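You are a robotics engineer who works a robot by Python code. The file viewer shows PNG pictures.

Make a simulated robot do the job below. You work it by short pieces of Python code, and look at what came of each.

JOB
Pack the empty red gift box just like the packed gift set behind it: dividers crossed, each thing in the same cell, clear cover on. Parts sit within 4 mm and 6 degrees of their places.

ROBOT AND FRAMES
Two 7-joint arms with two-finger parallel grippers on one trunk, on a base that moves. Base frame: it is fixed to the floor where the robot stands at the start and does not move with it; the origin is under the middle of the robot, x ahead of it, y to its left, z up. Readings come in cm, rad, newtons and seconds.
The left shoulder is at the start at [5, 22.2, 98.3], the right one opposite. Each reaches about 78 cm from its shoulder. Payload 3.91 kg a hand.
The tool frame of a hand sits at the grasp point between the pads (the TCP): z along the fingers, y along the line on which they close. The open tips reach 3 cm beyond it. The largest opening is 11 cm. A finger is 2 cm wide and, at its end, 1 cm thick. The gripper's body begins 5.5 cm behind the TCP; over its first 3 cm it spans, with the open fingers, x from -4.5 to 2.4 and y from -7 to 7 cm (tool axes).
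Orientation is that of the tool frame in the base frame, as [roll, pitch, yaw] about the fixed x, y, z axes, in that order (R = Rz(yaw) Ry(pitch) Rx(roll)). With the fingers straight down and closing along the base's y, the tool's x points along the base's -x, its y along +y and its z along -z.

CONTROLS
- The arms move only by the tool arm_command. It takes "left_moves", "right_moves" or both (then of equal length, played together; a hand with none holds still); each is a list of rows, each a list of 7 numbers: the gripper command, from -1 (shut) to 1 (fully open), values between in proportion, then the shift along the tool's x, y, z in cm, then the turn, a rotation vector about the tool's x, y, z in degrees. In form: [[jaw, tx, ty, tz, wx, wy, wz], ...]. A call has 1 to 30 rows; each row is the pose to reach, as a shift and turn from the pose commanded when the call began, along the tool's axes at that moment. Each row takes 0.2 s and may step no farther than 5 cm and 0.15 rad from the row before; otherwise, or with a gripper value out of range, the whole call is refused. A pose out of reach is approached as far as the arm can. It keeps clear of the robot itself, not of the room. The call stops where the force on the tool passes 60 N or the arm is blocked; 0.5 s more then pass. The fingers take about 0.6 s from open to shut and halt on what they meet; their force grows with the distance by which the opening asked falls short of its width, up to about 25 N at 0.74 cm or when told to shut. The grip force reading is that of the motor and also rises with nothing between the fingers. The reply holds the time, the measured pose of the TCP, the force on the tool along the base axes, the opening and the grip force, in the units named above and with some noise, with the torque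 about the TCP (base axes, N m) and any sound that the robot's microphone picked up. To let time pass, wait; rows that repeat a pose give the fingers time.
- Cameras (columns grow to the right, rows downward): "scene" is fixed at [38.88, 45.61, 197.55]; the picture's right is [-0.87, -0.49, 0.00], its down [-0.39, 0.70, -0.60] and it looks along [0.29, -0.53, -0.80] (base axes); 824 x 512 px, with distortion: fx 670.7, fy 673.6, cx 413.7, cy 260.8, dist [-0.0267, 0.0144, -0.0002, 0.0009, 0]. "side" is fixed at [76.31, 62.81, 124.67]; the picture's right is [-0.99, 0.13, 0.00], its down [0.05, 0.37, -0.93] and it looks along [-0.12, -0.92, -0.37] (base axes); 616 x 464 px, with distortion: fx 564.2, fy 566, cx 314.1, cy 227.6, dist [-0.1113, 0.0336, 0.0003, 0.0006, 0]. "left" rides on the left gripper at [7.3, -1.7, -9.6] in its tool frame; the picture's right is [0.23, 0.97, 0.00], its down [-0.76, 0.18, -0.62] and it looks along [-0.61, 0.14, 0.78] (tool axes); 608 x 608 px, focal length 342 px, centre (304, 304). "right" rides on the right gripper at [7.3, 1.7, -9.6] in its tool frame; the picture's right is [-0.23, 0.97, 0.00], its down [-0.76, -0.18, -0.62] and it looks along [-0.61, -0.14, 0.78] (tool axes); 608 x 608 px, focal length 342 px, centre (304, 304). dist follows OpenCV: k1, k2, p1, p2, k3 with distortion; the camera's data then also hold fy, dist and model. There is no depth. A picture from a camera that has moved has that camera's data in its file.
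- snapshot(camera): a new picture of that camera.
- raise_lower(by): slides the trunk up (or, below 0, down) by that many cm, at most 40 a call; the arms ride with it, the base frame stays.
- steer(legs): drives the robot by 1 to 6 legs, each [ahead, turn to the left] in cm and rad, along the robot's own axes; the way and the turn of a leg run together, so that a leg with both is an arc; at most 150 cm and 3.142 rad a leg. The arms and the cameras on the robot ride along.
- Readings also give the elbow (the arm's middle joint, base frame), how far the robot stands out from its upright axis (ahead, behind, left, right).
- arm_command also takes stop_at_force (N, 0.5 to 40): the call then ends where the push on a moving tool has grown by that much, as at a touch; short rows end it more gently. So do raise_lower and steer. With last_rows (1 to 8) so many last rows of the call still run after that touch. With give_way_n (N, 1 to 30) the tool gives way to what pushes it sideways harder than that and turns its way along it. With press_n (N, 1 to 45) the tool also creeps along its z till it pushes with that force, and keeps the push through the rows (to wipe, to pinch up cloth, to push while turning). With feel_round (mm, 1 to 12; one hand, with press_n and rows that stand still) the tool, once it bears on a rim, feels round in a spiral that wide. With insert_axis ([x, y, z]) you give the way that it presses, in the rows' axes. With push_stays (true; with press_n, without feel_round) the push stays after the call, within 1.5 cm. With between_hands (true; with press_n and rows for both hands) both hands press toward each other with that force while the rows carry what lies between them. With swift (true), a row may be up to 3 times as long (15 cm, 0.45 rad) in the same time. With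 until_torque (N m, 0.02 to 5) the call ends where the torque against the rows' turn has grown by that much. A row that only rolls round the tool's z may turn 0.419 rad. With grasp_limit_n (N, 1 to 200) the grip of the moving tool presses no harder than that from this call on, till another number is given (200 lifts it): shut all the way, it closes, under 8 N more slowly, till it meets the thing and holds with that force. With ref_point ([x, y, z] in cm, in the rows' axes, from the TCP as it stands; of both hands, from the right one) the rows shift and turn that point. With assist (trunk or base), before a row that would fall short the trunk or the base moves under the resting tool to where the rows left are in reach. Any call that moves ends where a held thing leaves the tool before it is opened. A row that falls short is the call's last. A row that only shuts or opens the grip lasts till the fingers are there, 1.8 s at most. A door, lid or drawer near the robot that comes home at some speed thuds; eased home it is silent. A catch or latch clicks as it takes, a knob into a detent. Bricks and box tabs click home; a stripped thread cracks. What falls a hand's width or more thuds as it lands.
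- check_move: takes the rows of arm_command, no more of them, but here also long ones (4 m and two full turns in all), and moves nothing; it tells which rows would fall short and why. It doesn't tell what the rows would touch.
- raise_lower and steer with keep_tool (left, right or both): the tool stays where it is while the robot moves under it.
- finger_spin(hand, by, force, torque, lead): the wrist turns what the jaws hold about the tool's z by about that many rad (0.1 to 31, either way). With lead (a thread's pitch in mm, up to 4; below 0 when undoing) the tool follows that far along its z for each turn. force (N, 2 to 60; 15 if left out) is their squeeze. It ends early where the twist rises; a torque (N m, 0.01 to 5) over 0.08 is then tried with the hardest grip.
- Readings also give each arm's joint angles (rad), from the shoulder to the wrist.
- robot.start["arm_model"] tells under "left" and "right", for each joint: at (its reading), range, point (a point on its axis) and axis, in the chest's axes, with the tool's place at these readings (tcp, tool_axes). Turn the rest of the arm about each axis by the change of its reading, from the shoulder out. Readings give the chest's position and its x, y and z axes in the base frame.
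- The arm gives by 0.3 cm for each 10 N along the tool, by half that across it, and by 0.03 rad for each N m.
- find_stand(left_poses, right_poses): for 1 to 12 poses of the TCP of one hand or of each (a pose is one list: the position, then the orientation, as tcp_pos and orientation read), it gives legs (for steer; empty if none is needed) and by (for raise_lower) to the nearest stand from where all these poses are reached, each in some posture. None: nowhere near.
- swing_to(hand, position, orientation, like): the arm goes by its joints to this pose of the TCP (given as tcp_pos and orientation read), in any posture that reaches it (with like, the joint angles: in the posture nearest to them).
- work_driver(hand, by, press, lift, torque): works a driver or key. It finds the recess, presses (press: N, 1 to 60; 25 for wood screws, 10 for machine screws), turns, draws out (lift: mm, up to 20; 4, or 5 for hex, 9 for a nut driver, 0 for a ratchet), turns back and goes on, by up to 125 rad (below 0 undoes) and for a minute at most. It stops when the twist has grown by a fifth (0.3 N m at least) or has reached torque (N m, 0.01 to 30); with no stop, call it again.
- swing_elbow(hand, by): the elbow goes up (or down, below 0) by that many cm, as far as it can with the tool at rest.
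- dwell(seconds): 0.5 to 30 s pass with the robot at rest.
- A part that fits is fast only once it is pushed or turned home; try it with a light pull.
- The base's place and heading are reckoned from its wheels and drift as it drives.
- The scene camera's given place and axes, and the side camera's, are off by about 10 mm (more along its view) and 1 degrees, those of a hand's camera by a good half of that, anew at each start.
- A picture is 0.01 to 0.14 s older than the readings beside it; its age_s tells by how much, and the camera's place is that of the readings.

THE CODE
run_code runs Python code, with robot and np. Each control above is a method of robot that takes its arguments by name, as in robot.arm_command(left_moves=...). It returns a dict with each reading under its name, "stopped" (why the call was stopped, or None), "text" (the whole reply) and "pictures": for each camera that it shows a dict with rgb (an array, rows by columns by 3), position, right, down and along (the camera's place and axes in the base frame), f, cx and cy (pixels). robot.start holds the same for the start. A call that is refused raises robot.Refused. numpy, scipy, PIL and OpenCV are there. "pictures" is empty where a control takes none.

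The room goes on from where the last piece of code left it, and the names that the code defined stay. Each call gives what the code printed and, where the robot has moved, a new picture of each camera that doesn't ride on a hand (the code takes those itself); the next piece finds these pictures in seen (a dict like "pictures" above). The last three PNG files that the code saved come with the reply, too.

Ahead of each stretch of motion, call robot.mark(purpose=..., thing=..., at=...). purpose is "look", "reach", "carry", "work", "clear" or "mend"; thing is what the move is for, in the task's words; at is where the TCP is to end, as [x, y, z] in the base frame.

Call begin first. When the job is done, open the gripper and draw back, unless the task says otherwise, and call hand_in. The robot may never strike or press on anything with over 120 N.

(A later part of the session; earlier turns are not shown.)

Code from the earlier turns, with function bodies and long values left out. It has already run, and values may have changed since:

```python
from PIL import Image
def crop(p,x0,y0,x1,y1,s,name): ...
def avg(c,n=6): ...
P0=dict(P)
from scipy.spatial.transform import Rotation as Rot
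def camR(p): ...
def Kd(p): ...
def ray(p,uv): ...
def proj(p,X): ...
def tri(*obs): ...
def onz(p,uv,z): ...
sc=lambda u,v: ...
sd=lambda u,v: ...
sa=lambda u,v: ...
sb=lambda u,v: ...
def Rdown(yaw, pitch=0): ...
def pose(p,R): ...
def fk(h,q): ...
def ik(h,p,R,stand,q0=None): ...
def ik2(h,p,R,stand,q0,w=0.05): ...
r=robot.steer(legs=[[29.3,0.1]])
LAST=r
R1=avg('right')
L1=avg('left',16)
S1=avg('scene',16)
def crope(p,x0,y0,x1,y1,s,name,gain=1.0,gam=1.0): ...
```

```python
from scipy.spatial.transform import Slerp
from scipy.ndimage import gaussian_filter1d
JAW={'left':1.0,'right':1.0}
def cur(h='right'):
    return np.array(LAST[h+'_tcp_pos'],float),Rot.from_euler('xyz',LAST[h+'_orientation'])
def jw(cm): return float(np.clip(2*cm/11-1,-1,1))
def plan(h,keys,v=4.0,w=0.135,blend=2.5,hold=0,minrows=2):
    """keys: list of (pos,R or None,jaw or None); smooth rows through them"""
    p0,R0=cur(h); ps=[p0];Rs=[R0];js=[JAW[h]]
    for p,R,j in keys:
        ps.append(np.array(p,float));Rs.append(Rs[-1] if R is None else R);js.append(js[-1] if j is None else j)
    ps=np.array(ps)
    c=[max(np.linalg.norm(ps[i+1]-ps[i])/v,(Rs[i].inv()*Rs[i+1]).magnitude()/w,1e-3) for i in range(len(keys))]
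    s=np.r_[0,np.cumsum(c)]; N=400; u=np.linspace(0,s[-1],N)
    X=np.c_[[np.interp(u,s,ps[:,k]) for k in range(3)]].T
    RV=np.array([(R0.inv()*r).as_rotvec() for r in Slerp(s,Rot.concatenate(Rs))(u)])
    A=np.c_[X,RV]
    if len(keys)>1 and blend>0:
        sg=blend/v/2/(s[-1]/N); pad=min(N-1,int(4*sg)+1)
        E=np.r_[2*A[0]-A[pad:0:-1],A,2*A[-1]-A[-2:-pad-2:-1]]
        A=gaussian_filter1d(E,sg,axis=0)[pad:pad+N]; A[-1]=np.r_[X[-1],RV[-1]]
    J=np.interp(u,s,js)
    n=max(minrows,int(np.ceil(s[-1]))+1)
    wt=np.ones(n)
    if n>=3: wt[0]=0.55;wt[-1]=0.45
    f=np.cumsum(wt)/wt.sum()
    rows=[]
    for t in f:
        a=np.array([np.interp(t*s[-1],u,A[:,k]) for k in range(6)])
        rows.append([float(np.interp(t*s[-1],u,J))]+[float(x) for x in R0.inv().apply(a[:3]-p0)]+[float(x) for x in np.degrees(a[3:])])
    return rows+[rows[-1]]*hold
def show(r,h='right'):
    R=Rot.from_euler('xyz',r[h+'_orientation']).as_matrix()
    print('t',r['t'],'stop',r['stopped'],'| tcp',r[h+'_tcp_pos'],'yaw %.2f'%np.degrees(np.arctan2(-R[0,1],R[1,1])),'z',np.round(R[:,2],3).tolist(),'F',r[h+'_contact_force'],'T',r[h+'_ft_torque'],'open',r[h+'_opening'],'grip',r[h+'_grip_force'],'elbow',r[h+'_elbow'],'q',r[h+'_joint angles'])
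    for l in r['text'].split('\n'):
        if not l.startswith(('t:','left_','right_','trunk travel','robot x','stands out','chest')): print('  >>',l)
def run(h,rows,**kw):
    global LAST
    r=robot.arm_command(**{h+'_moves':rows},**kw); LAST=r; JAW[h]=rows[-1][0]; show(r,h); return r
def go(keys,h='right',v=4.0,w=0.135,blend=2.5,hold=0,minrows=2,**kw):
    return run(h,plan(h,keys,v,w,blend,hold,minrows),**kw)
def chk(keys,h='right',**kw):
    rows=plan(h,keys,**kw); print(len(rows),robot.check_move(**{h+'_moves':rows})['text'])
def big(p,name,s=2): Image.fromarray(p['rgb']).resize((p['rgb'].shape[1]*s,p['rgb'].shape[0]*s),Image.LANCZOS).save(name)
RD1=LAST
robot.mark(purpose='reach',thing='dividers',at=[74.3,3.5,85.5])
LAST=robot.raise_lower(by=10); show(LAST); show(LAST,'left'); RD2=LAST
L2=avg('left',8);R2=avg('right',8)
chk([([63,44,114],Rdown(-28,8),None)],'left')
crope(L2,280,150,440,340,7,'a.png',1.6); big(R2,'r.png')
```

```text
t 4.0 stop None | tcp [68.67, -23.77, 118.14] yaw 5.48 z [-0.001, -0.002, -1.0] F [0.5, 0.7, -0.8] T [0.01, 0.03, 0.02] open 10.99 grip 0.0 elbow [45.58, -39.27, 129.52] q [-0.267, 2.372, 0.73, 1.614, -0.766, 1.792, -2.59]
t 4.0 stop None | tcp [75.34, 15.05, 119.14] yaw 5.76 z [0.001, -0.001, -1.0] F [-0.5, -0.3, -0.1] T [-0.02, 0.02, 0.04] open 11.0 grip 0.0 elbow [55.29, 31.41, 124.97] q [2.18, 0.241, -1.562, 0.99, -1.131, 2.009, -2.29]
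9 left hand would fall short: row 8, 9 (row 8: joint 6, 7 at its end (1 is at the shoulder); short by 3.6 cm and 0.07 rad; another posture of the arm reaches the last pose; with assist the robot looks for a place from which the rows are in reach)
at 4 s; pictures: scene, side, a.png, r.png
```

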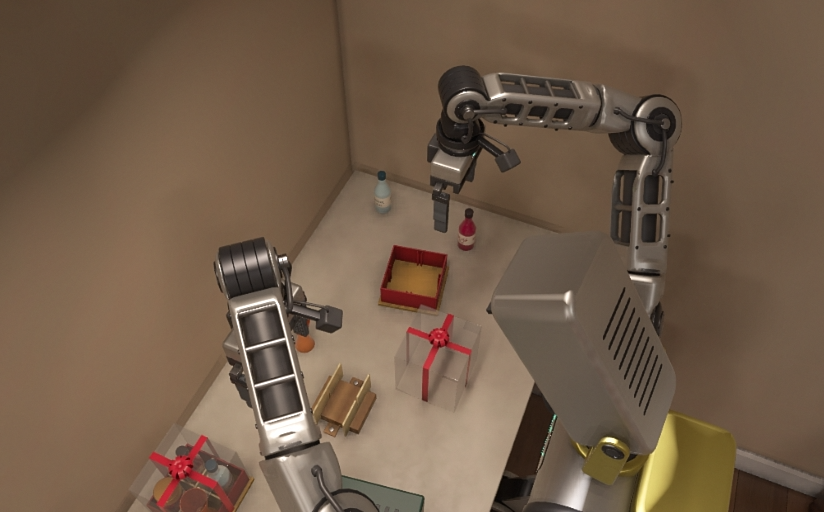

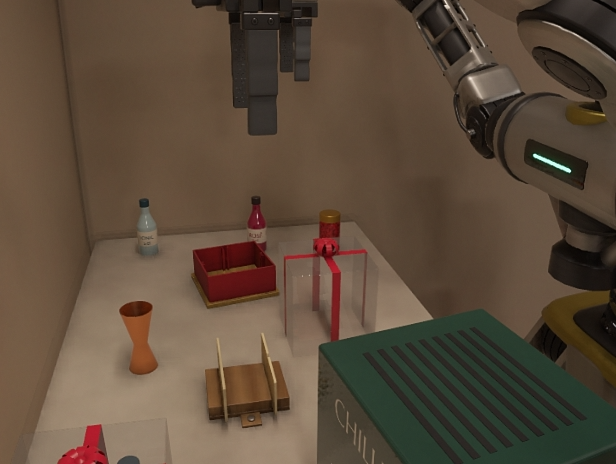

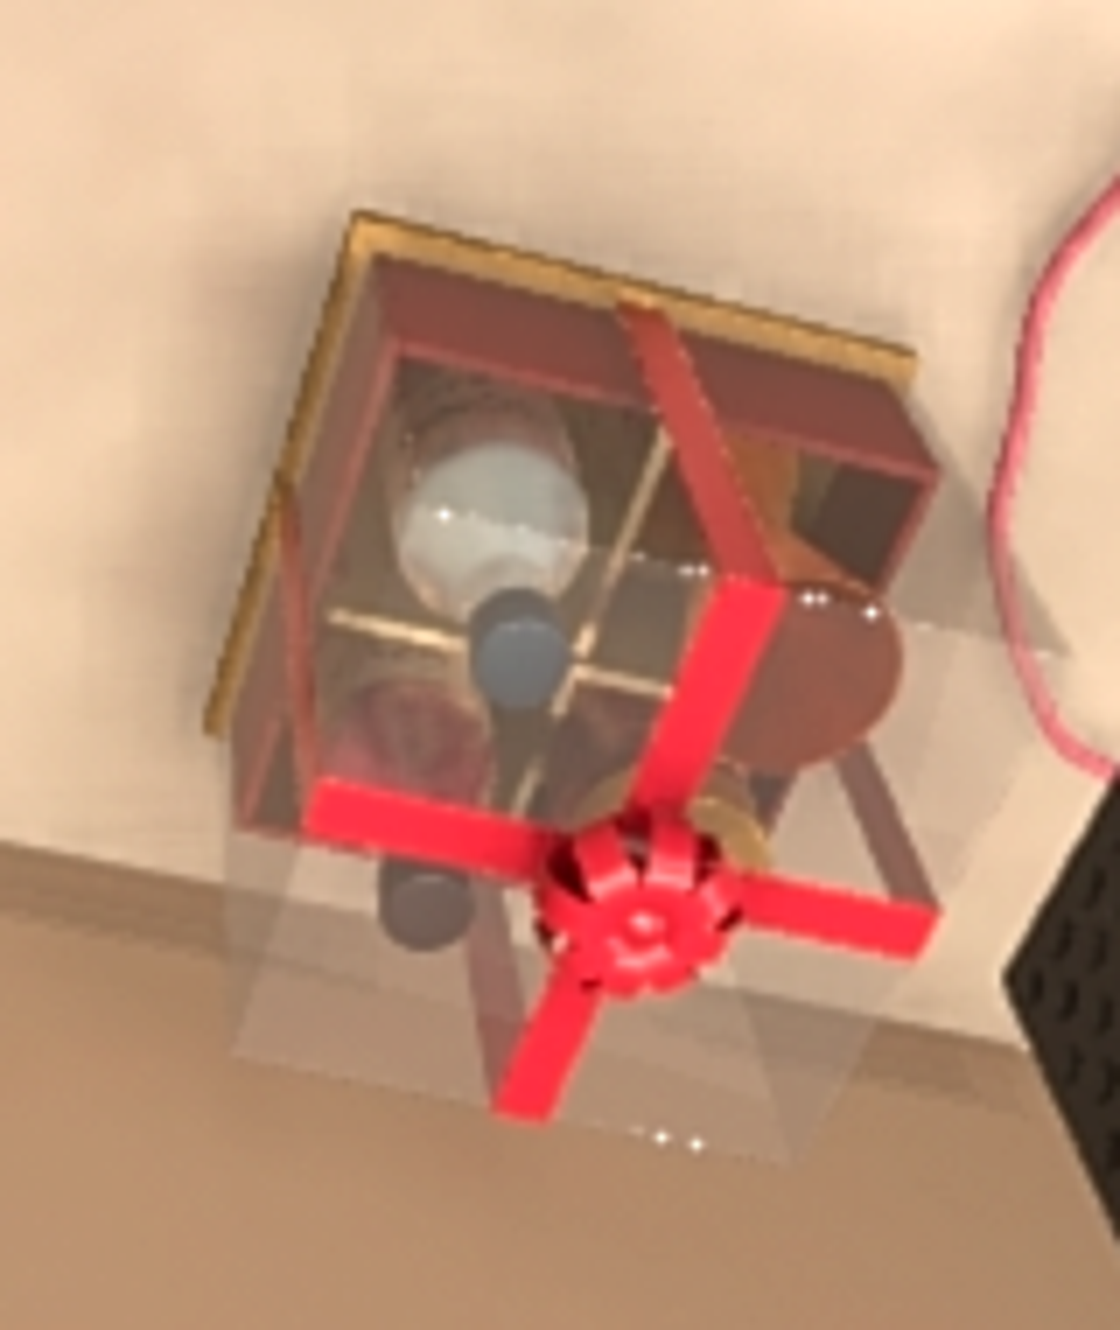

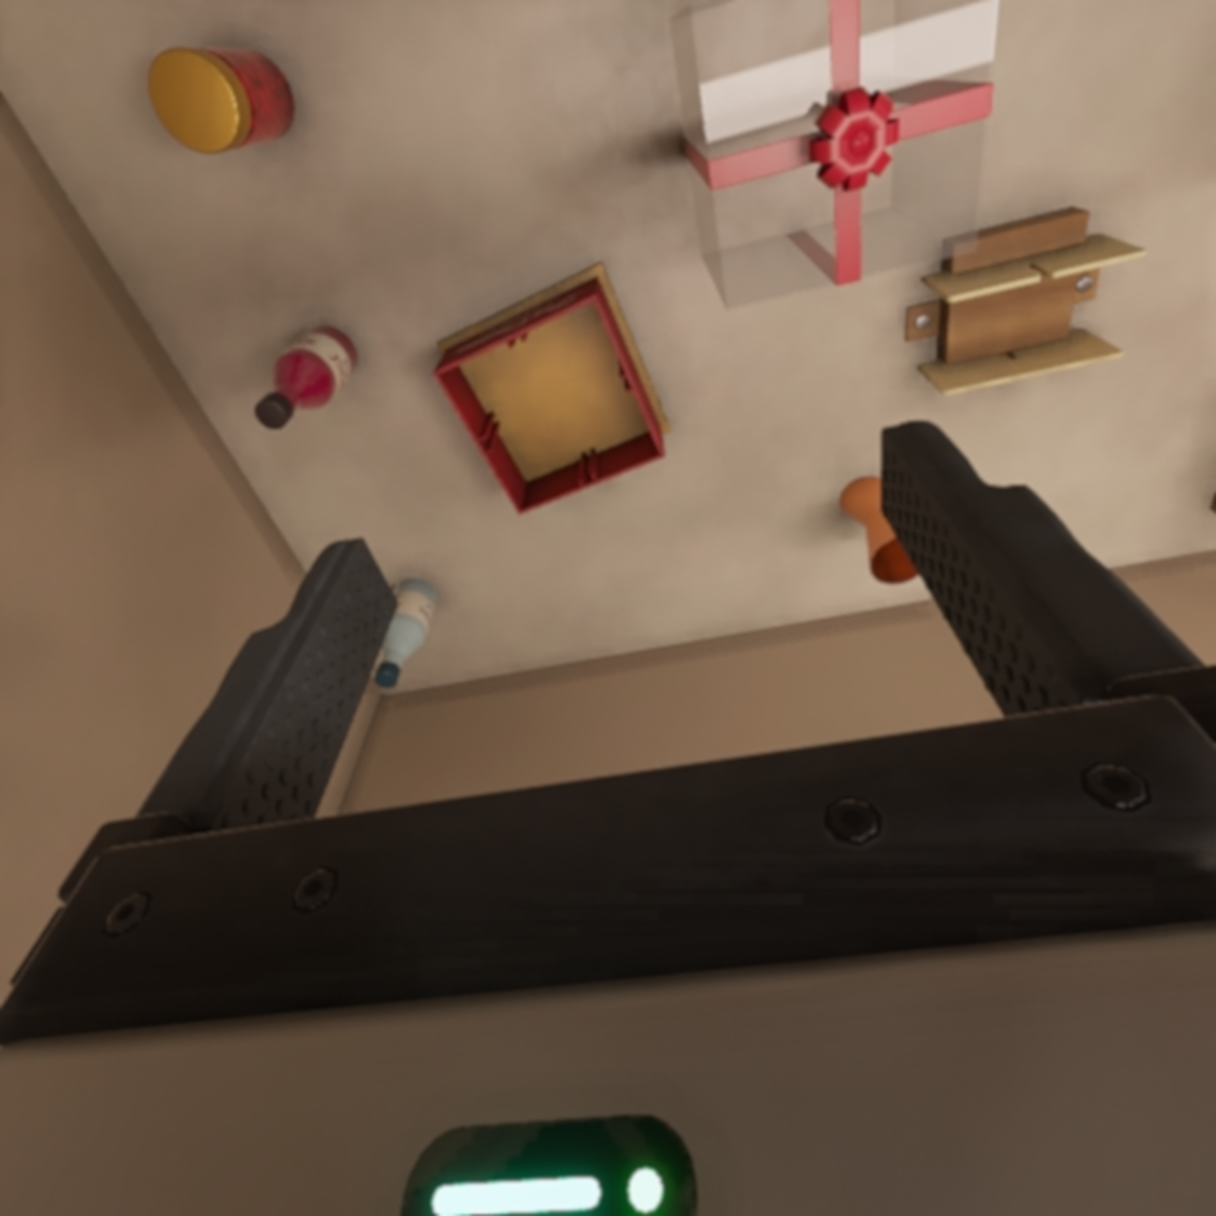

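```python
ps=np.array([robot.snapshot(camera='right')['pictures']['right']['position'] for i in range(10)]);print(ps.mean(0),ps.std(0),R2['position'])
def camat(h,p,R):
    s=1 if h=='right' else -1
    al=np.array([-7.3,-1.7*s,9.6]);al/=np.linalg.norm(al); rt=np.array([-0.2268*s,0.9739,0]); dn=np.cross(al,rt)
    return dict(position=np.array(p)+R.apply([7.3,1.7*s,-9.6]),right=R.apply(rt),down=R.apply(dn),along=R.apply(al),f=342.4,cx=304.,cy=304.)
for p,R in [([64,45,113],Rdown(0,25)),([65,46,113],Rdown(-8,25)),([66,46,112],Rdown(-10,20))]:
    c=camat('left',p,R);print(c['position'],proj(c,[[83.4,35.7,81],[95,36.9,81]]))
    chk([(p,R,None)],'left')
```

```text
[ 61.12 -22.67 127.68] [0. 0. 0.] [ 61.12 -22.67 127.68]
[ 53.33  43.3  118.62] [[223.87 131.82]
 [231.64 199.46]]
10 every row is in reach
[ 54.19  45.8  118.62] [[237.15 136.88]
 [252.64 203.98]]
10 every row is in reach
[ 55.72  46.09 118.52] [[236.67 165.07]
 [253.66 231.01]]
10 every row is in reach
at 4 s; pictures: scene, side
```

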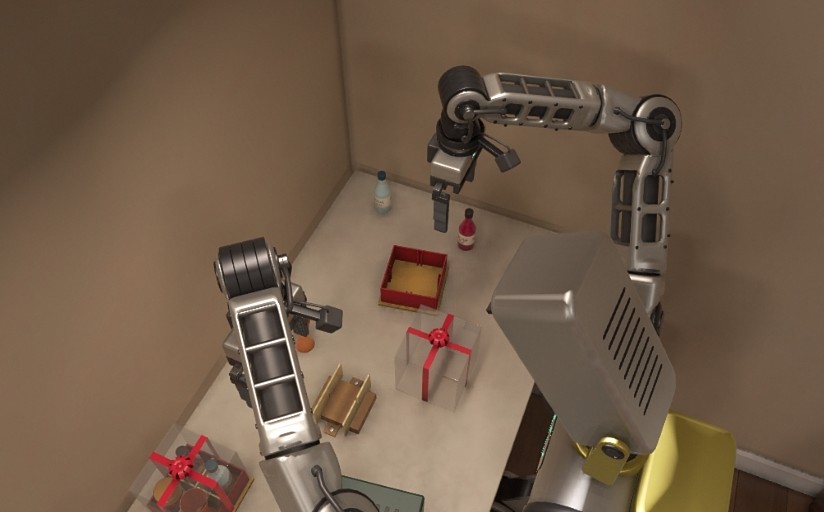

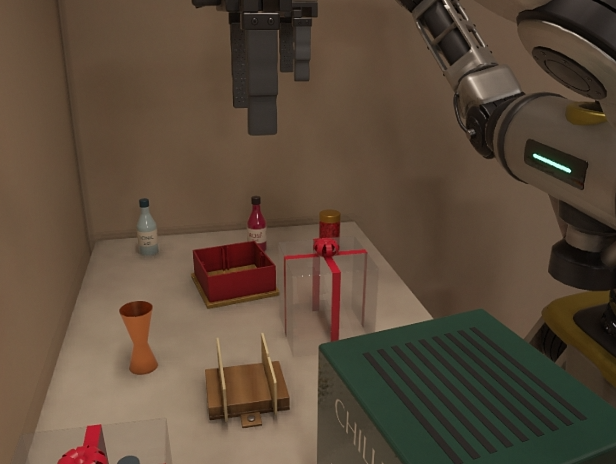

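```python
robot.mark(purpose='clear',thing='left hand out of the way of the divider rack',at=[66,46,112])
go([([66,46,112],Rdown(-10,20),None)],'left')
L3=avg('left',12); big(L3,'l.png'); crope(L3,160,140,290,300,8,'a.png',1.6)
print(R1['position'],R2['position'],R1['along'],R2['along'])
```

```text
t 6.7 stop None | tcp [66.07, 46.15, 112.0] yaw -10.16 z [0.336, -0.06, -0.94] F [0.4, 0.7, 0.0] T [-0.01, 0.0, -0.04] open 11.0 grip 0.0 elbow [37.44, 52.97, 112.69] q [2.039, 1.316, -1.375, 1.663, -1.415, 1.854, -3.016]
  >> left joints allow a turn about the tool's z of: [0.0, -5.934]
[ 61.03 -22.65 117.74] [ 61.12 -22.67 127.68] [ 0.62 -0.08 -0.78] [ 0.62 -0.08 -0.78]
at 7 s; pictures: scene, side, l.png, a.png
```

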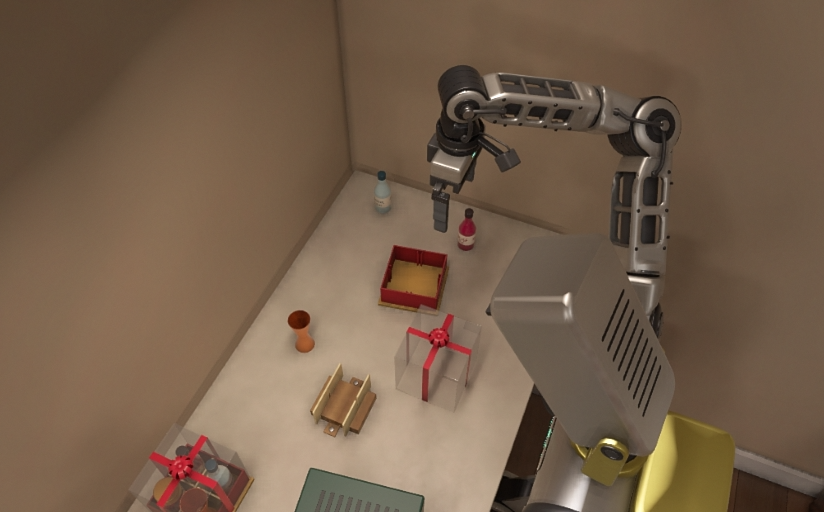

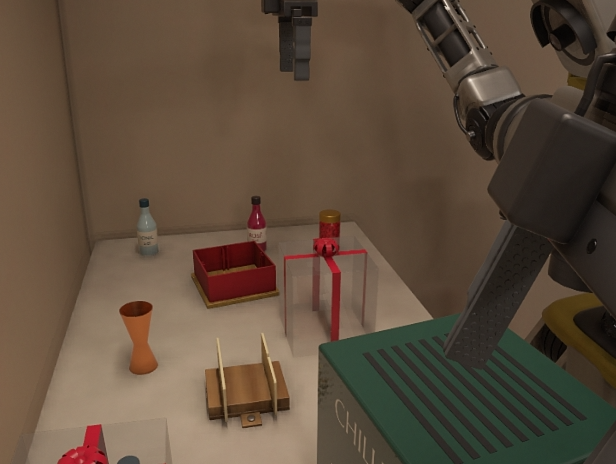

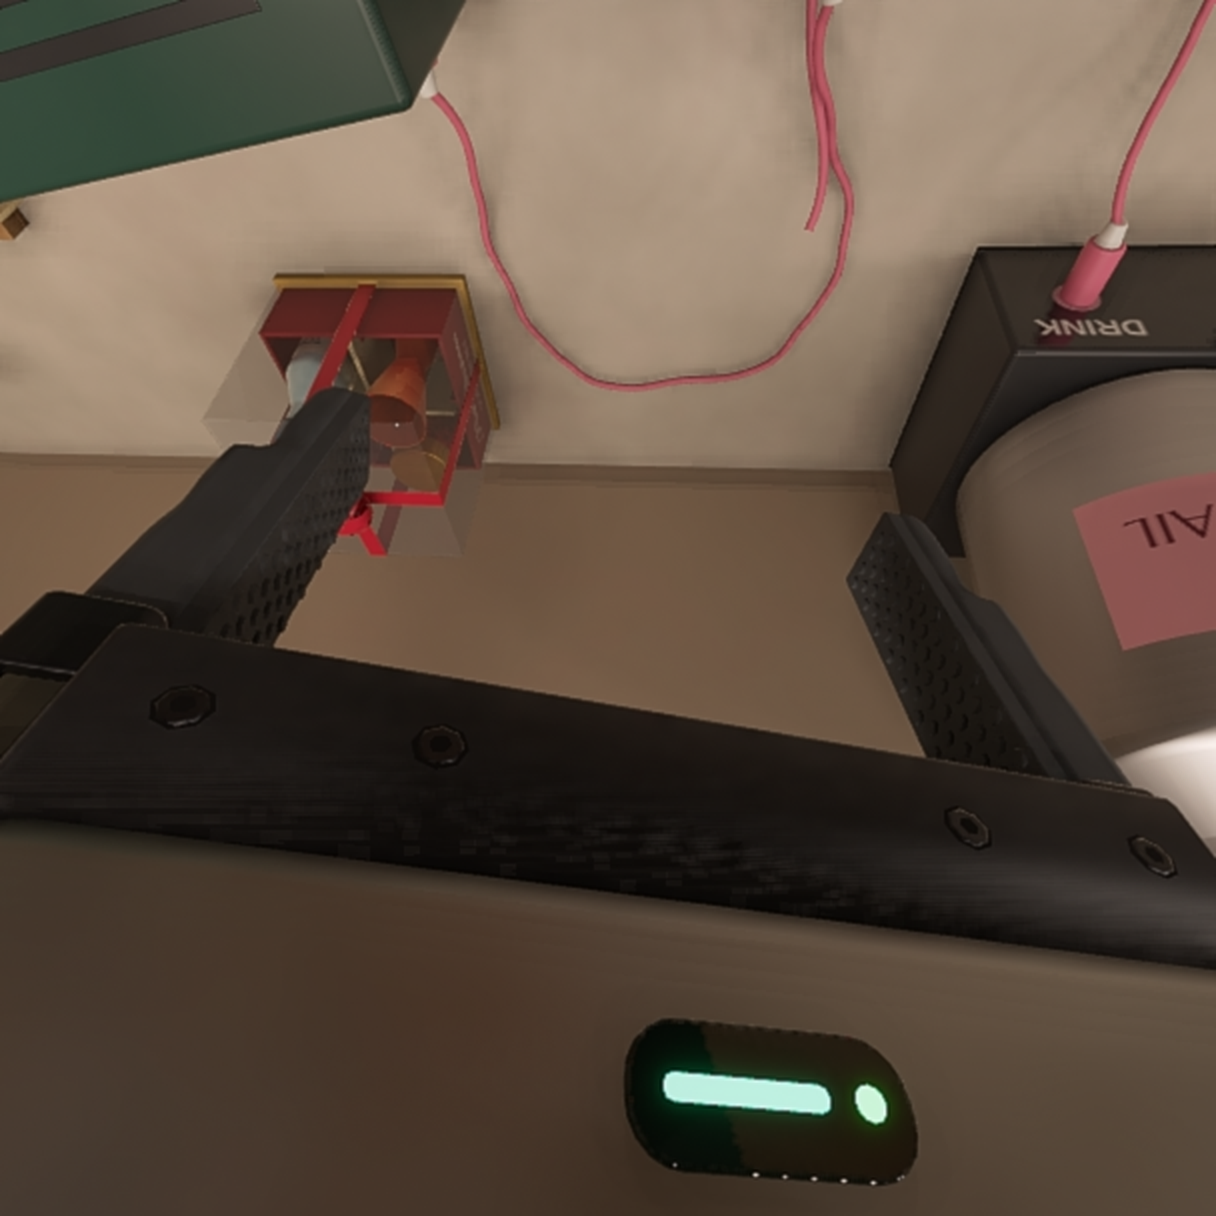

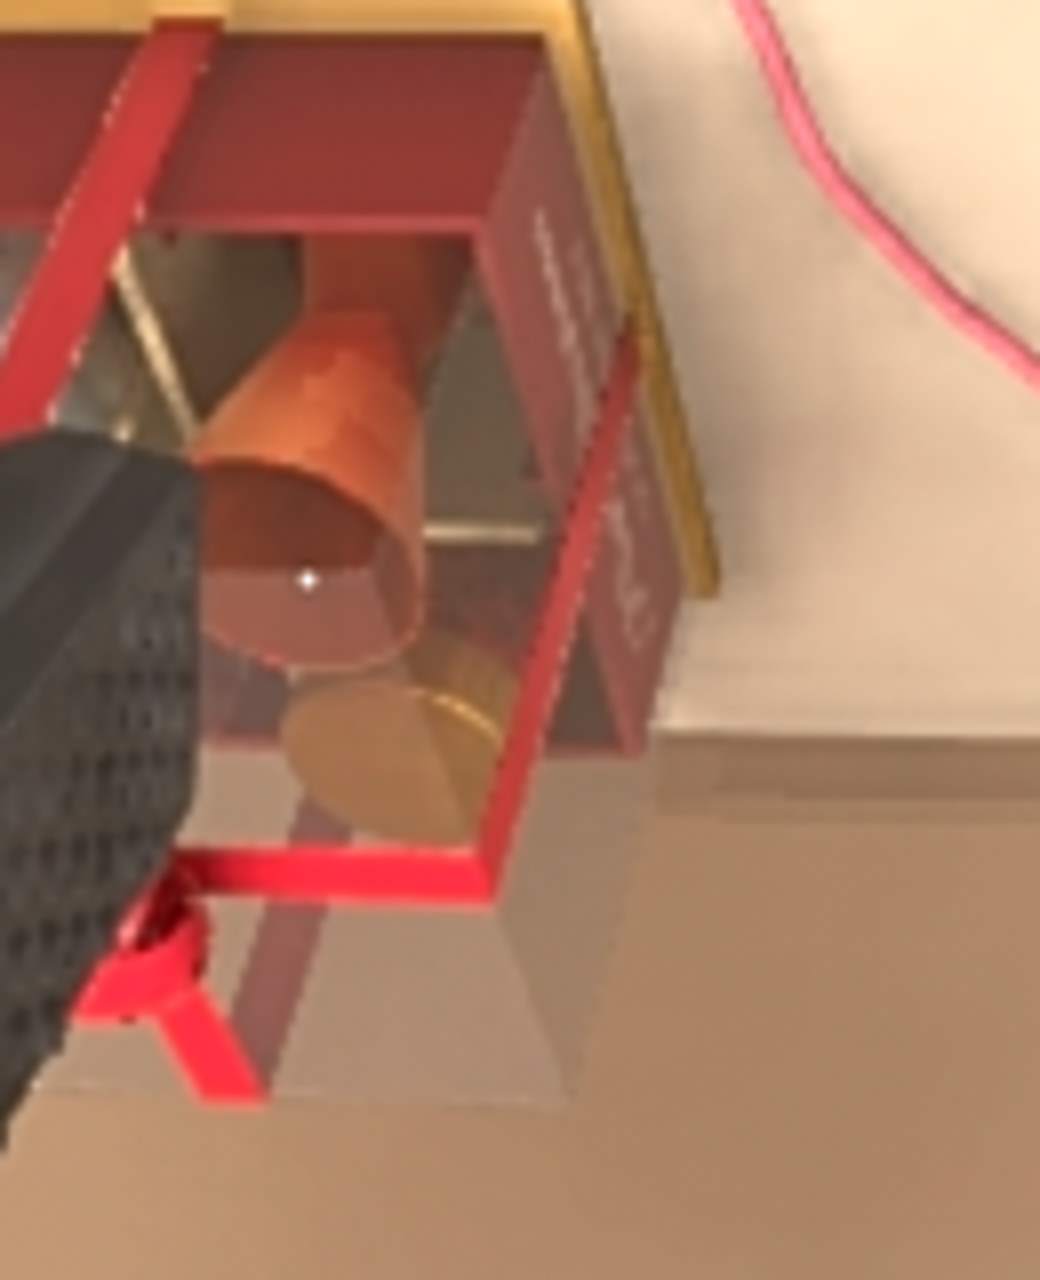

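```python
stand=(29.0,1.3,0.0987,108.3)
q1,e,el=ik('right',[74.5,3.5,104],Rdown(-84.4),stand,np.array([1.9,0.25,-1.8,1.5,-1.3,1.4,-0.3]));print(q1,e)
robot.mark(purpose='reach',thing='divider with the slot on top',at=[74.3,3.5,85.5])
pp=pose([74.5,3.5,104],Rdown(-84.4))
LAST=robot.swing_to(hand='right',position=pp[:3],orientation=pp[3:],like=[float(x) for x in q1]);show(LAST);RD3=LAST
R3=avg('right',8);big(R3,'r.png')
```

```text
[ 2.01  0.24 -1.7   1.39 -1.15  1.63 -0.44] 5.342032612862891e-05
Traceback (most recent call last):
  File "code15", line 6, in <module>
    LAST=robot.swing_to(hand='right',position=pp[:3],orientation=pp[3:],like=[float(x) for x in q1]);show(LAST);RD3=LAST
Refused: it found no way there; nothing moved
at 7 s; pictures: scene, side
```

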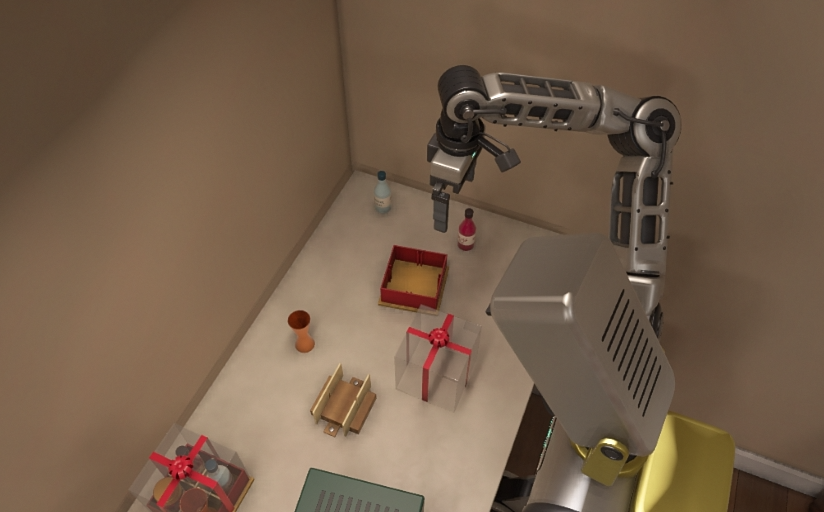

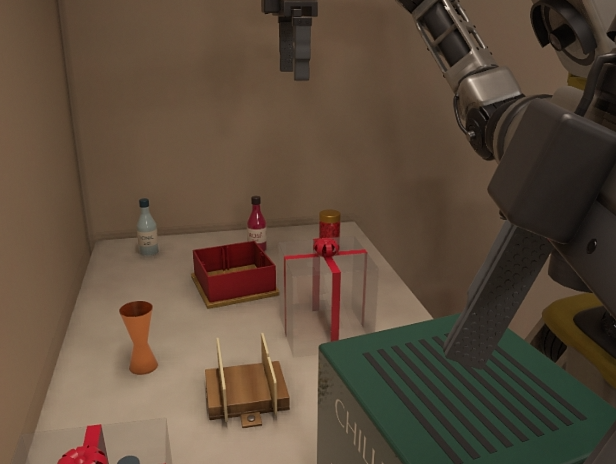

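```python
chk([([74.5,3.5,104],Rdown(-84.4),None)])
chk([([74.5,3.5,104],Rdown(95.6),None)])
Bs=Rot.from_euler('z',stand[2]).as_matrix();os_=np.array([stand[0],stand[1],stand[3]])
def wallc(p): return (p[1]-(-64.9+0.11*p[0]))*0.994
def evalpath(q0,q1,pr=False):
    out=[];p0=Bs@fk('right',q0)[0]+os_;p1=Bs@fk('right',q1)[0]+os_
    for t in np.linspace(0,1,21):
        a,b,pts=fk('right',q0+(q1-q0)*t);a=Bs@a+os_;b=Bs@b;pts=pts@Bs.T+os_
        d=p1-p0;s=np.clip((a-p0)@d/(d@d+1e-9),0,1)
        out.append([wallc(pts[3]),wallc(pts[5]),wallc(a+b@[7.3,1.7,-9.6]),-np.linalg.norm(a-p0-s*d),a[2]-min(p0[2],p1[2]),-b[2,2]])
    return np.min(out,0)
q0=np.array(LAST['right_joint angles'])
for z in [104,110]:
  for yaw in [-84.4,-40]:
    for g in [[1.6,0.3,-1.3,1.4,-1.4,1.9,-0.4],[1.9,0.25,-1.8,1.5,-1.3,1.4,-0.3],[2.3,0,-2.3,1.4,-0.8,1.2,-0.4]]:
        q1,e,el=ik('right',[74.5,3.5,z],Rdown(yaw),stand,np.array(g));print(z,yaw,q1,round(e,2),evalpath(q0,q1))
```

```text
13 right hand would fall short: row 8, 9, 10, 11, 12, 13 (row 8: joint 2 at its end (1 is at the shoulder); short by 1.0 cm and 0.035 rad; another posture of the arm reaches the last pose; with assist the robot looks for a place from which the rows are in reach)
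13 right hand would fall short: row 8, 9, 10, 11, 12, 13 (row 8: joint 2, 7 at its end (1 is at the shoulder); short by 1.0 cm and 0.035 rad; another posture of the arm reaches the last pose; with assist the robot looks for a place from which the rows are in reach)
104 -84.4 [ 1.73  0.22 -1.29  1.39 -1.47  1.9  -0.36] 0.0 [ 10.63   7.02  18.27 -21.92  -5.66   0.76]
104 -84.4 [ 2.01  0.24 -1.7   1.39 -1.15  1.63 -0.44] 0.0 [ 10.63   6.99  18.49 -19.7   -3.24   0.66]
104 -84.4 [ 2.33  0.12 -2.18  1.39 -0.72  1.35 -0.64] 0.0 [ 10.58   7.    18.81 -17.37  -0.88   0.48]
104 -40 [ 1.71  0.22 -1.27  1.39 -1.49  1.92 -1.13] 0.0 [ 10.63   7.01  17.83 -22.04  -5.78   0.76]
104 -40 [ 1.96  0.25 -1.63  1.39 -1.2   1.67 -1.19] 0.0 [ 10.62   7.04  18.08 -20.03  -3.62   0.68]
104 -40 [ 2.25  0.17 -2.06  1.39 -0.84  1.41 -1.35] 0.0 [ 10.59   6.92  18.39 -17.95  -1.46   0.53]
110 -84.4 [ 1.88  0.19 -1.31  1.26 -1.36  1.96 -0.41] 0.0 [ 10.61   5.59  17.18 -20.78  -8.26   0.7 ]
110 -84.4 [ 2.09  0.2  -1.65  1.26 -1.09  1.75 -0.49] 0.0 [ 10.61   5.73  17.35 -19.24  -6.66   0.62]
110 -84.4 [ 2.39  0.11 -2.13  1.26 -0.67  1.51 -0.69] 0.0 [ 10.58   5.72  17.68 -17.32  -5.09   0.46]
110 -40 [ 1.88  0.19 -1.31  1.26 -1.36  1.96 -1.19] 0.0 [ 10.61   5.59  16.79 -20.78  -8.26   0.7 ]
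110 -40 [ 2.04  0.21 -1.57  1.26 -1.15  1.8  -1.24] 0.0 [ 10.62   5.74  16.94 -19.59  -6.95   0.64]
110 -40 [ 2.32  0.15 -2.01  1.26 -0.78  1.56 -1.4 ] 0.0 [ 10.59   5.66  17.21 -17.85  -5.39   0.51]
at 7 s; pictures: scene, side
```

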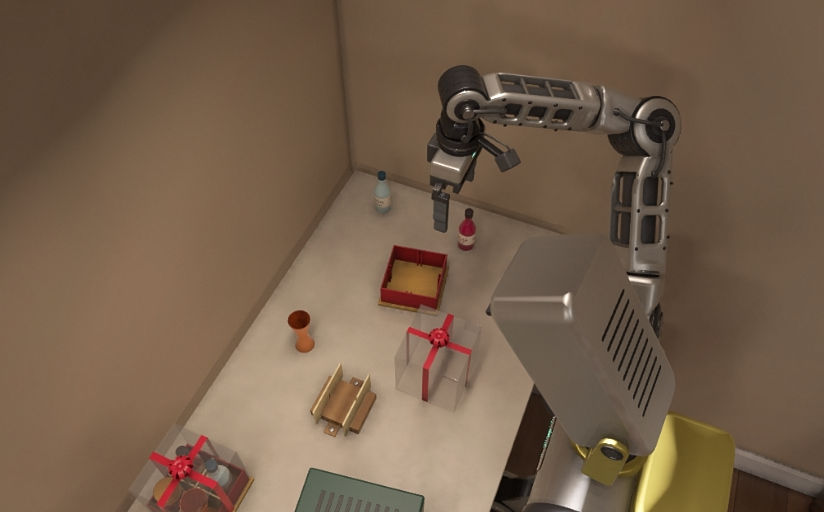

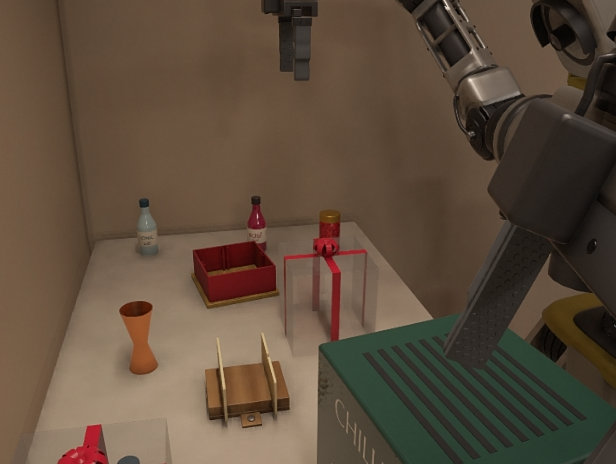

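```python
res=[]
for A in [[60,-10,112],[62,-5,112],[56,-5,112],[56,-12,115],[65,-8,110],[60,0,110],[52,-10,112],[60,-15,112]]:
    qa,e,el=ik('right',A,Rdown(-50),stand,q0+np.array([0,0,0,0,0,0,1]))
    if e>0.1: print(A,'no',e);continue
    for Bp in [[74.5,3.5,102],[70,0,104],[66,-2,106]]:
        for g in [[1.9,0.25,-1.8,1.5,-1.3,1.4,-0.3],[2.3,0,-2.3,1.4,-0.8,1.2,-0.4]]:
            q1,e,el=ik('right',Bp,Rdown(-84.4),stand,np.array(g));print(A,qa[:4],Bp,q1[:4],evalpath(qa,q1))
```

```text
[60, -10, 112] [-0.31  2.52  0.96  2.02] [74.5, 3.5, 102] [ 1.98  0.25 -1.72  1.43] [ 10.6   14.22  24.64 -22.75  -0.11   0.62]
[60, -10, 112] [-0.31  2.52  0.96  2.02] [74.5, 3.5, 102] [ 2.31  0.12 -2.2   1.43] [ 10.59  14.57  25.44 -20.17  -0.57   0.41]
[60, -10, 112] [-0.31  2.52  0.96  2.02] [70, 0, 104] [ 2.06  0.4  -1.7   1.68] [ 10.59  16.86  27.41 -20.22   0.     0.67]
[60, -10, 112] [-0.31  2.52  0.96  2.02] [70, 0, 104] [ 2.44  0.26 -2.19  1.68] [ 10.59  16.94  28.02 -17.99  -0.14   0.47]
[60, -10, 112] [-0.31  2.52  0.96  2.02] [66, -2, 106] [ 2.13  0.49 -1.65  1.83] [ 10.59  18.6   29.22 -18.5   -0.     0.69]
[60, -10, 112] [-0.31  2.52  0.96  2.02] [66, -2, 106] [ 2.55  0.35 -2.16  1.83] [ 10.61  18.46  29.65 -16.68   0.     0.51]
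[62, -5, 112] no 1.188586676702154
[56, -5, 112] no 0.6852636550898032
[56, -12, 115] [-0.09  2.49  0.87  2.06] [74.5, 3.5, 102] [ 1.98  0.25 -1.72  1.43] [ 10.59  15.07  26.05 -20.75   0.     0.6 ]
[56, -12, 115] [-0.09  2.49  0.87  2.06] [74.5, 3.5, 102] [ 2.31  0.12 -2.2   1.43] [ 10.61  15.48  26.81 -17.87  -0.28   0.4 ]
[56, -12, 115] [-0.09  2.49  0.87  2.06] [70, 0, 104] [ 2.06  0.4  -1.7   1.68] [ 10.6   17.64  28.71 -17.85   0.     0.65]
[56, -12, 115] [-0.09  2.49  0.87  2.06] [70, 0, 104] [ 2.44  0.26 -2.19  1.68] [ 10.58  17.74  29.26 -15.42   0.     0.46]
[56, -12, 115] [-0.09  2.49  0.87  2.06] [66, -2, 106] [ 2.13  0.49 -1.65  1.83] [ 10.58  19.3   30.44 -16.01   0.     0.68]
[56, -12, 115] [-0.09  2.49  0.87  2.06] [66, -2, 106] [ 2.55  0.35 -2.16  1.83] [ 10.62  19.18  30.8  -13.93   0.     0.5 ]
[65, -8, 110] [-0.67  2.52  1.21  1.89] [74.5, 3.5, 102] [ 1.98  0.25 -1.72  1.43] [ 10.61  11.81  21.23 -27.59  -1.75   0.65]
[65, -8, 110] [-0.67  2.52  1.21  1.89] [74.5, 3.5, 102] [ 2.31  0.12 -2.2   1.43] [ 10.59  12.21  22.35 -24.91  -0.86   0.45]
[65, -8, 110] [-0.67  2.52  1.21  1.89] [70, 0, 104] [ 2.06  0.4  -1.7   1.68] [ 10.58  14.75  24.25 -25.14  -0.49   0.7 ]
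[65, -8, 110] [-0.67  2.52  1.21  1.89] [70, 0, 104] [ 2.44  0.26 -2.19  1.68] [ 10.6   14.86  25.19 -22.81  -0.35   0.51]
[65, -8, 110] [-0.67  2.52  1.21  1.89] [66, -2, 106] [ 2.13  0.49 -1.65  1.83] [ 10.6   16.68  26.25 -23.49   0.     0.72]
[65, -8, 110] [-0.67  2.52  1.21  1.89] [66, -2, 106] [ 2.55  0.35 -2.16  1.83] [ 10.61  16.56  27.   -21.55  -0.06   0.54]
[60, 0, 110] no 4.816035829849204
[52, -10, 112] [-0.04  2.52  0.92  2.22] [74.5, 3.5, 102] [ 1.98  0.25 -1.72  1.43] [ 10.61  17.42  28.55 -21.21   0.     0.57]
[52, -10, 112] [-0.04  2.52  0.92  2.22] [74.5, 3.5, 102] [ 2.31  0.12 -2.2   1.43] [ 10.59  18.02  29.32 -18.76  -0.23   0.37]
[52, -10, 112] [-0.04  2.52  0.92  2.22] [70, 0, 104] [ 2.06  0.4  -1.7   1.68] [ 10.59  19.96  31.17 -18.36   0.     0.63]
[52, -10, 112] [-0.04  2.52  0.92  2.22] [70, 0, 104] [ 2.44  0.26 -2.19  1.68] [ 10.6   20.29  31.81 -16.2    0.     0.43]
[52, -10, 112] [-0.04  2.52  0.92  2.22] [66, -2, 106] [ 2.13  0.49 -1.65  1.83] [ 10.59  21.63  32.87 -16.44  -0.     0.66]
[52, -10, 112] [-0.04  2.52  0.92  2.22] [66, -2, 106] [ 2.55  0.35 -2.16  1.83] [ 10.62  21.73  33.35 -14.64   0.     0.48]
[60, -15, 112] [-0.18  2.4   0.79  2.07] [74.5, 3.5, 102] [ 1.98  0.25 -1.72  1.43] [ 10.6   15.47  26.43 -17.02  -0.16   0.63]
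[60, -15, 112] [-0.18  2.4   0.79  2.07] [74.5, 3.5, 102] [ 2.31  0.12 -2.2   1.43] [ 10.59  15.95  27.35 -14.24  -0.64   0.44]
[60, -15, 112] [-0.18  2.4   0.79  2.07] [70, 0, 104] [ 2.06  0.4  -1.7   1.68] [ 10.59  17.93  28.89 -14.48  -0.     0.68]
[60, -15, 112] [-0.18  2.4   0.79  2.07] [70, 0, 104] [ 2.44  0.26 -2.19  1.68] [ 10.6   18.13  29.61 -12.21  -0.24   0.5 ]
[60, -15, 112] [-0.18  2.4   0.79  2.07] [66, -2, 106] [ 2.13  0.49 -1.65  1.83] [ 10.61  19.54  30.51 -12.96  -0.     0.71]
[60, -15, 112] [-0.18  2.4   0.79  2.07] [66, -2, 106] [ 2.55  0.35 -2.16  1.83] [ 10.58  19.52  31.04 -11.06  -0.03   0.54]
at 7 s; pictures: none, as the robot has not moved
```

```python
robot.mark(purpose='reach',thing='divider with the slot on top',at=[74.3,3.5,85.5])
go([([60,-16,113],Rdown(-35),jw(4))])
qa=np.array(LAST['right_joint angles'])
q1,e,el=ik('right',[74,3.5,102],Rdown(-84.4),stand,np.array([2.0,0.25,-1.8,1.5,-1.3,1.4,-0.3]));ev=evalpath(qa,q1);print(q1,ev)
RA=avg('right',6);RDA=LAST
if ev[1]>12 and ev[3]>-19:
    pp=pose([74,3.5,102],Rdown(-84.4))
    LAST=robot.swing_to(hand='right',position=pp[:3],orientation=pp[3:],like=[float(x) for x in q1]);show(LAST);RD3=LAST
    R3=avg('right',8);big(R3,'r.png')
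```

```text
t 8.6 stop None | tcp [60.09, -15.87, 112.85] yaw -34.98 z [0.004, -0.003, -1.0] F [-0.4, 0.6, 0.1] T [0.0, -0.01, -0.02] open 3.99 grip 0.1 elbow [42.99, -38.97, 129.93] q [-0.155, 2.382, 0.787, 2.053, -0.634, 1.571, -1.546]
  >> right joints allow a turn about the tool's z of: [4.712, -1.745]
[ 2.01  0.26 -1.75  1.45 -1.15  1.57 -0.41] [ 10.62  15.53  27.   -16.18  -0.06   0.63]
Traceback (most recent call last):
  File "code18", line 9, in <module>
    LAST=robot.swing_to(hand='right',position=pp[:3],orientation=pp[3:],like=[float(x) for x in q1]);show(LAST);RD3=LAST
Refused: it found no way there; nothing moved
at 9 s; pictures: scene, side
```

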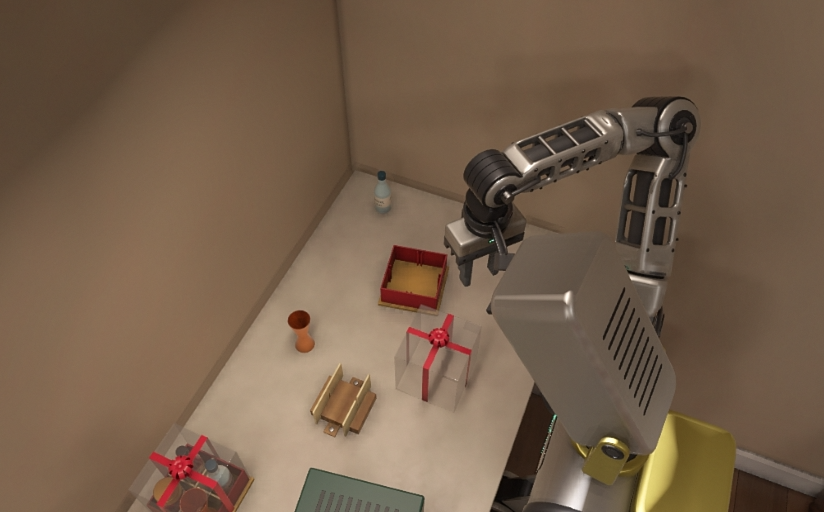

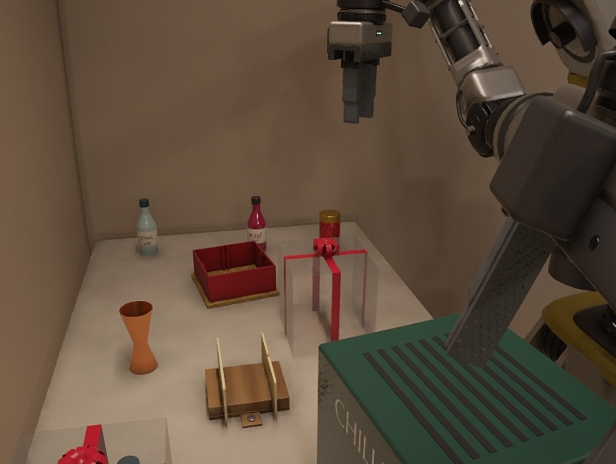

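```python
done=False
for Bp,yaw in [([74,3.5,102],-84.4),([70,0,103],-84.4),([67,-5,104],-70),([64,-10,105],-60),([62,-14,106],-45)]:
    for g in [[2.0,0.3,-1.8,1.5,-1.3,1.4,-0.3],[2.4,0,-2.3,1.4,-0.8,1.2,-0.4],[1.6,0.5,-1.3,1.6,-1.5,1.8,-0.4]]:
        q1,e,el=ik('right',Bp,Rdown(yaw),stand,np.array(g));ev=evalpath(qa,q1)
        print(Bp,q1,ev,end=' ')
        if e>0.1 or ev[1]<12 or ev[4]<-3: print('skip');continue
        pp=pose(Bp,Rdown(yaw))
        try:
            LAST=robot.swing_to(hand='right',position=pp[:3],orientation=pp[3:],like=[float(x) for x in q1]);done=True;print('ok');show(LAST);break
        except robot.Refused as ex: print(ex)
    if done:break
if done: RD3=LAST;R3=avg('right',8);big(R3,'r.png')
```

```text
[74, 3.5, 102] [ 2.01  0.26 -1.75  1.45 -1.15  1.57 -0.41] [ 10.61  15.53  27.   -16.2   -0.06   0.63] it found no way there; nothing moved
[74, 3.5, 102] [ 2.33  0.12 -2.21  1.45 -0.72  1.28 -0.63] [ 10.58  15.96  27.77 -13.35  -0.57   0.44] it found no way there; nothing moved
[74, 3.5, 102] [ 1.7   0.24 -1.32  1.45 -1.48  1.87 -0.33] [ 10.61  15.35  26.33 -18.89  -1.29   0.75] it found no way there; nothing moved
[70, 0, 103] [ 2.07  0.4  -1.74  1.69 -1.11  1.56 -0.32] [ 10.58  17.88  29.3  -13.88   0.     0.68] it found no way there; nothing moved
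[70, 0, 103] [ 2.45  0.25 -2.22  1.69 -0.72  1.24 -0.57] [ 10.63  18.05  29.9  -11.45  -0.19   0.5 ] it found no way there; nothing moved
[70, 0, 103] [ 1.7   0.38 -1.28  1.69 -1.4   1.89 -0.21] [ 10.59  17.96  28.85 -16.14  -0.66   0.8 ] it found no way there; nothing moved
[67, -5, 104] [ 2.1   0.59 -1.69  1.9  -1.1   1.6  -0.53] [ 10.58  19.77  31.1  -12.77   0.     0.75] it found no way there; nothing moved
[67, -5, 104] [ 2.53  0.44 -2.21  1.9  -0.78  1.27 -0.78] [ 10.58  19.64  31.45 -10.75  -0.08   0.59] it found no way there; nothing moved
[67, -5, 104] [ 1.7   0.55 -1.22  1.9  -1.32  1.93 -0.41] [ 10.59  20.06  31.   -14.45  -0.55   0.85] ok
t 12.7 stop None | tcp [66.98, -4.94, 103.89] yaw -70.16 z [0.0, -0.002, -1.0] F [0.2, 0.5, -0.3] T [0.02, -0.01, 0.0] open 3.99 grip 0.0 elbow [63.72, -31.52, 112.52] q [1.676, 0.546, -1.206, 1.908, -1.333, 1.934, -0.4]
at 13 s; pictures: scene, side, r.png
```

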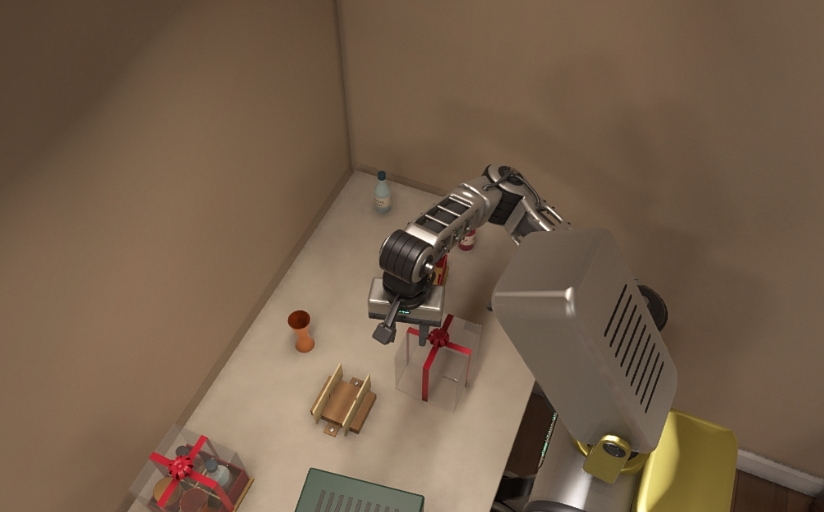

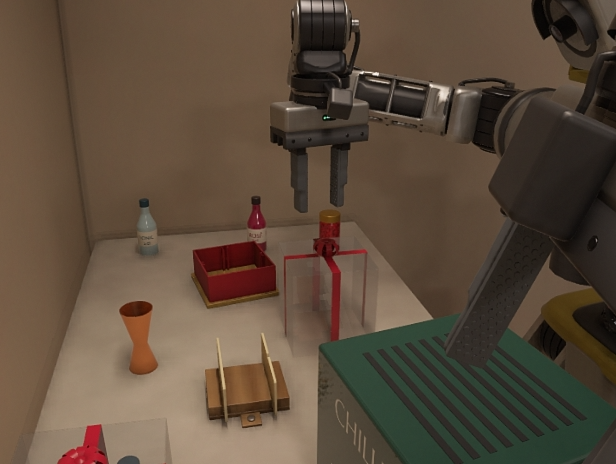

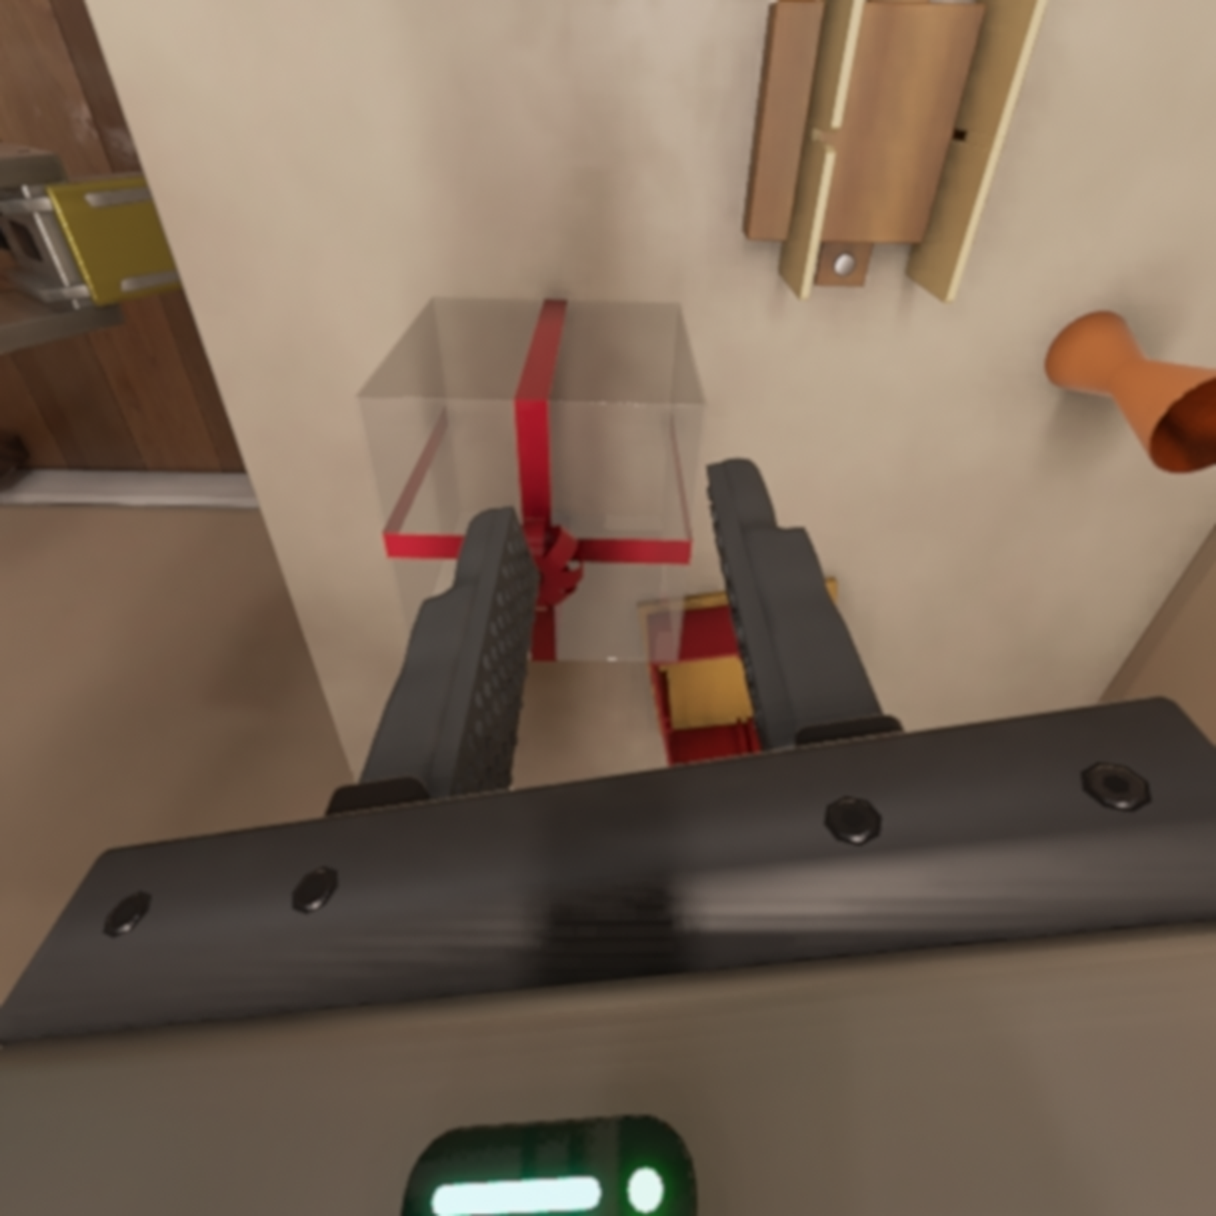

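```python
big(RA,'a.png')
crope(R3,360,0,540,170,7,'b.png',1.1)
crope(R2,440,90,590,210,8,'c.png',1.1)
np.set_printoptions(precision=3,suppress=True,linewidth=150)
for v,rd in [(P0['right'],robot.start),(R1,RD1),(R2,RD2),(RA,RDA),(R3,RD3)]:
    Rt=Rot.from_euler('xyz',rd['right_orientation']);print(Rt.inv().apply(v['position']-np.array(rd['right_tcp_pos'])),Rt.inv().apply(camR(v)).ravel())
```

```text
[ 7.353  1.724 -9.485] [-0.228  0.974 -0.001 -0.762 -0.179 -0.623 -0.607 -0.141  0.782]
[ 7.293  1.538 -9.518] [-0.225  0.974 -0.003 -0.762 -0.178 -0.623 -0.608 -0.138  0.782]
[ 7.42   1.8   -9.535] [-0.226  0.974 -0.001 -0.761 -0.177 -0.624 -0.608 -0.141  0.782]
[ 7.241  1.655 -9.617] [-0.228  0.974  0.    -0.762 -0.178 -0.623 -0.606 -0.142  0.783]
[ 7.139  1.694 -9.645] [-0.224  0.974  0.002 -0.763 -0.174 -0.623 -0.606 -0.141  0.783]
at 13 s; pictures: a.png, b.png, c.png
```

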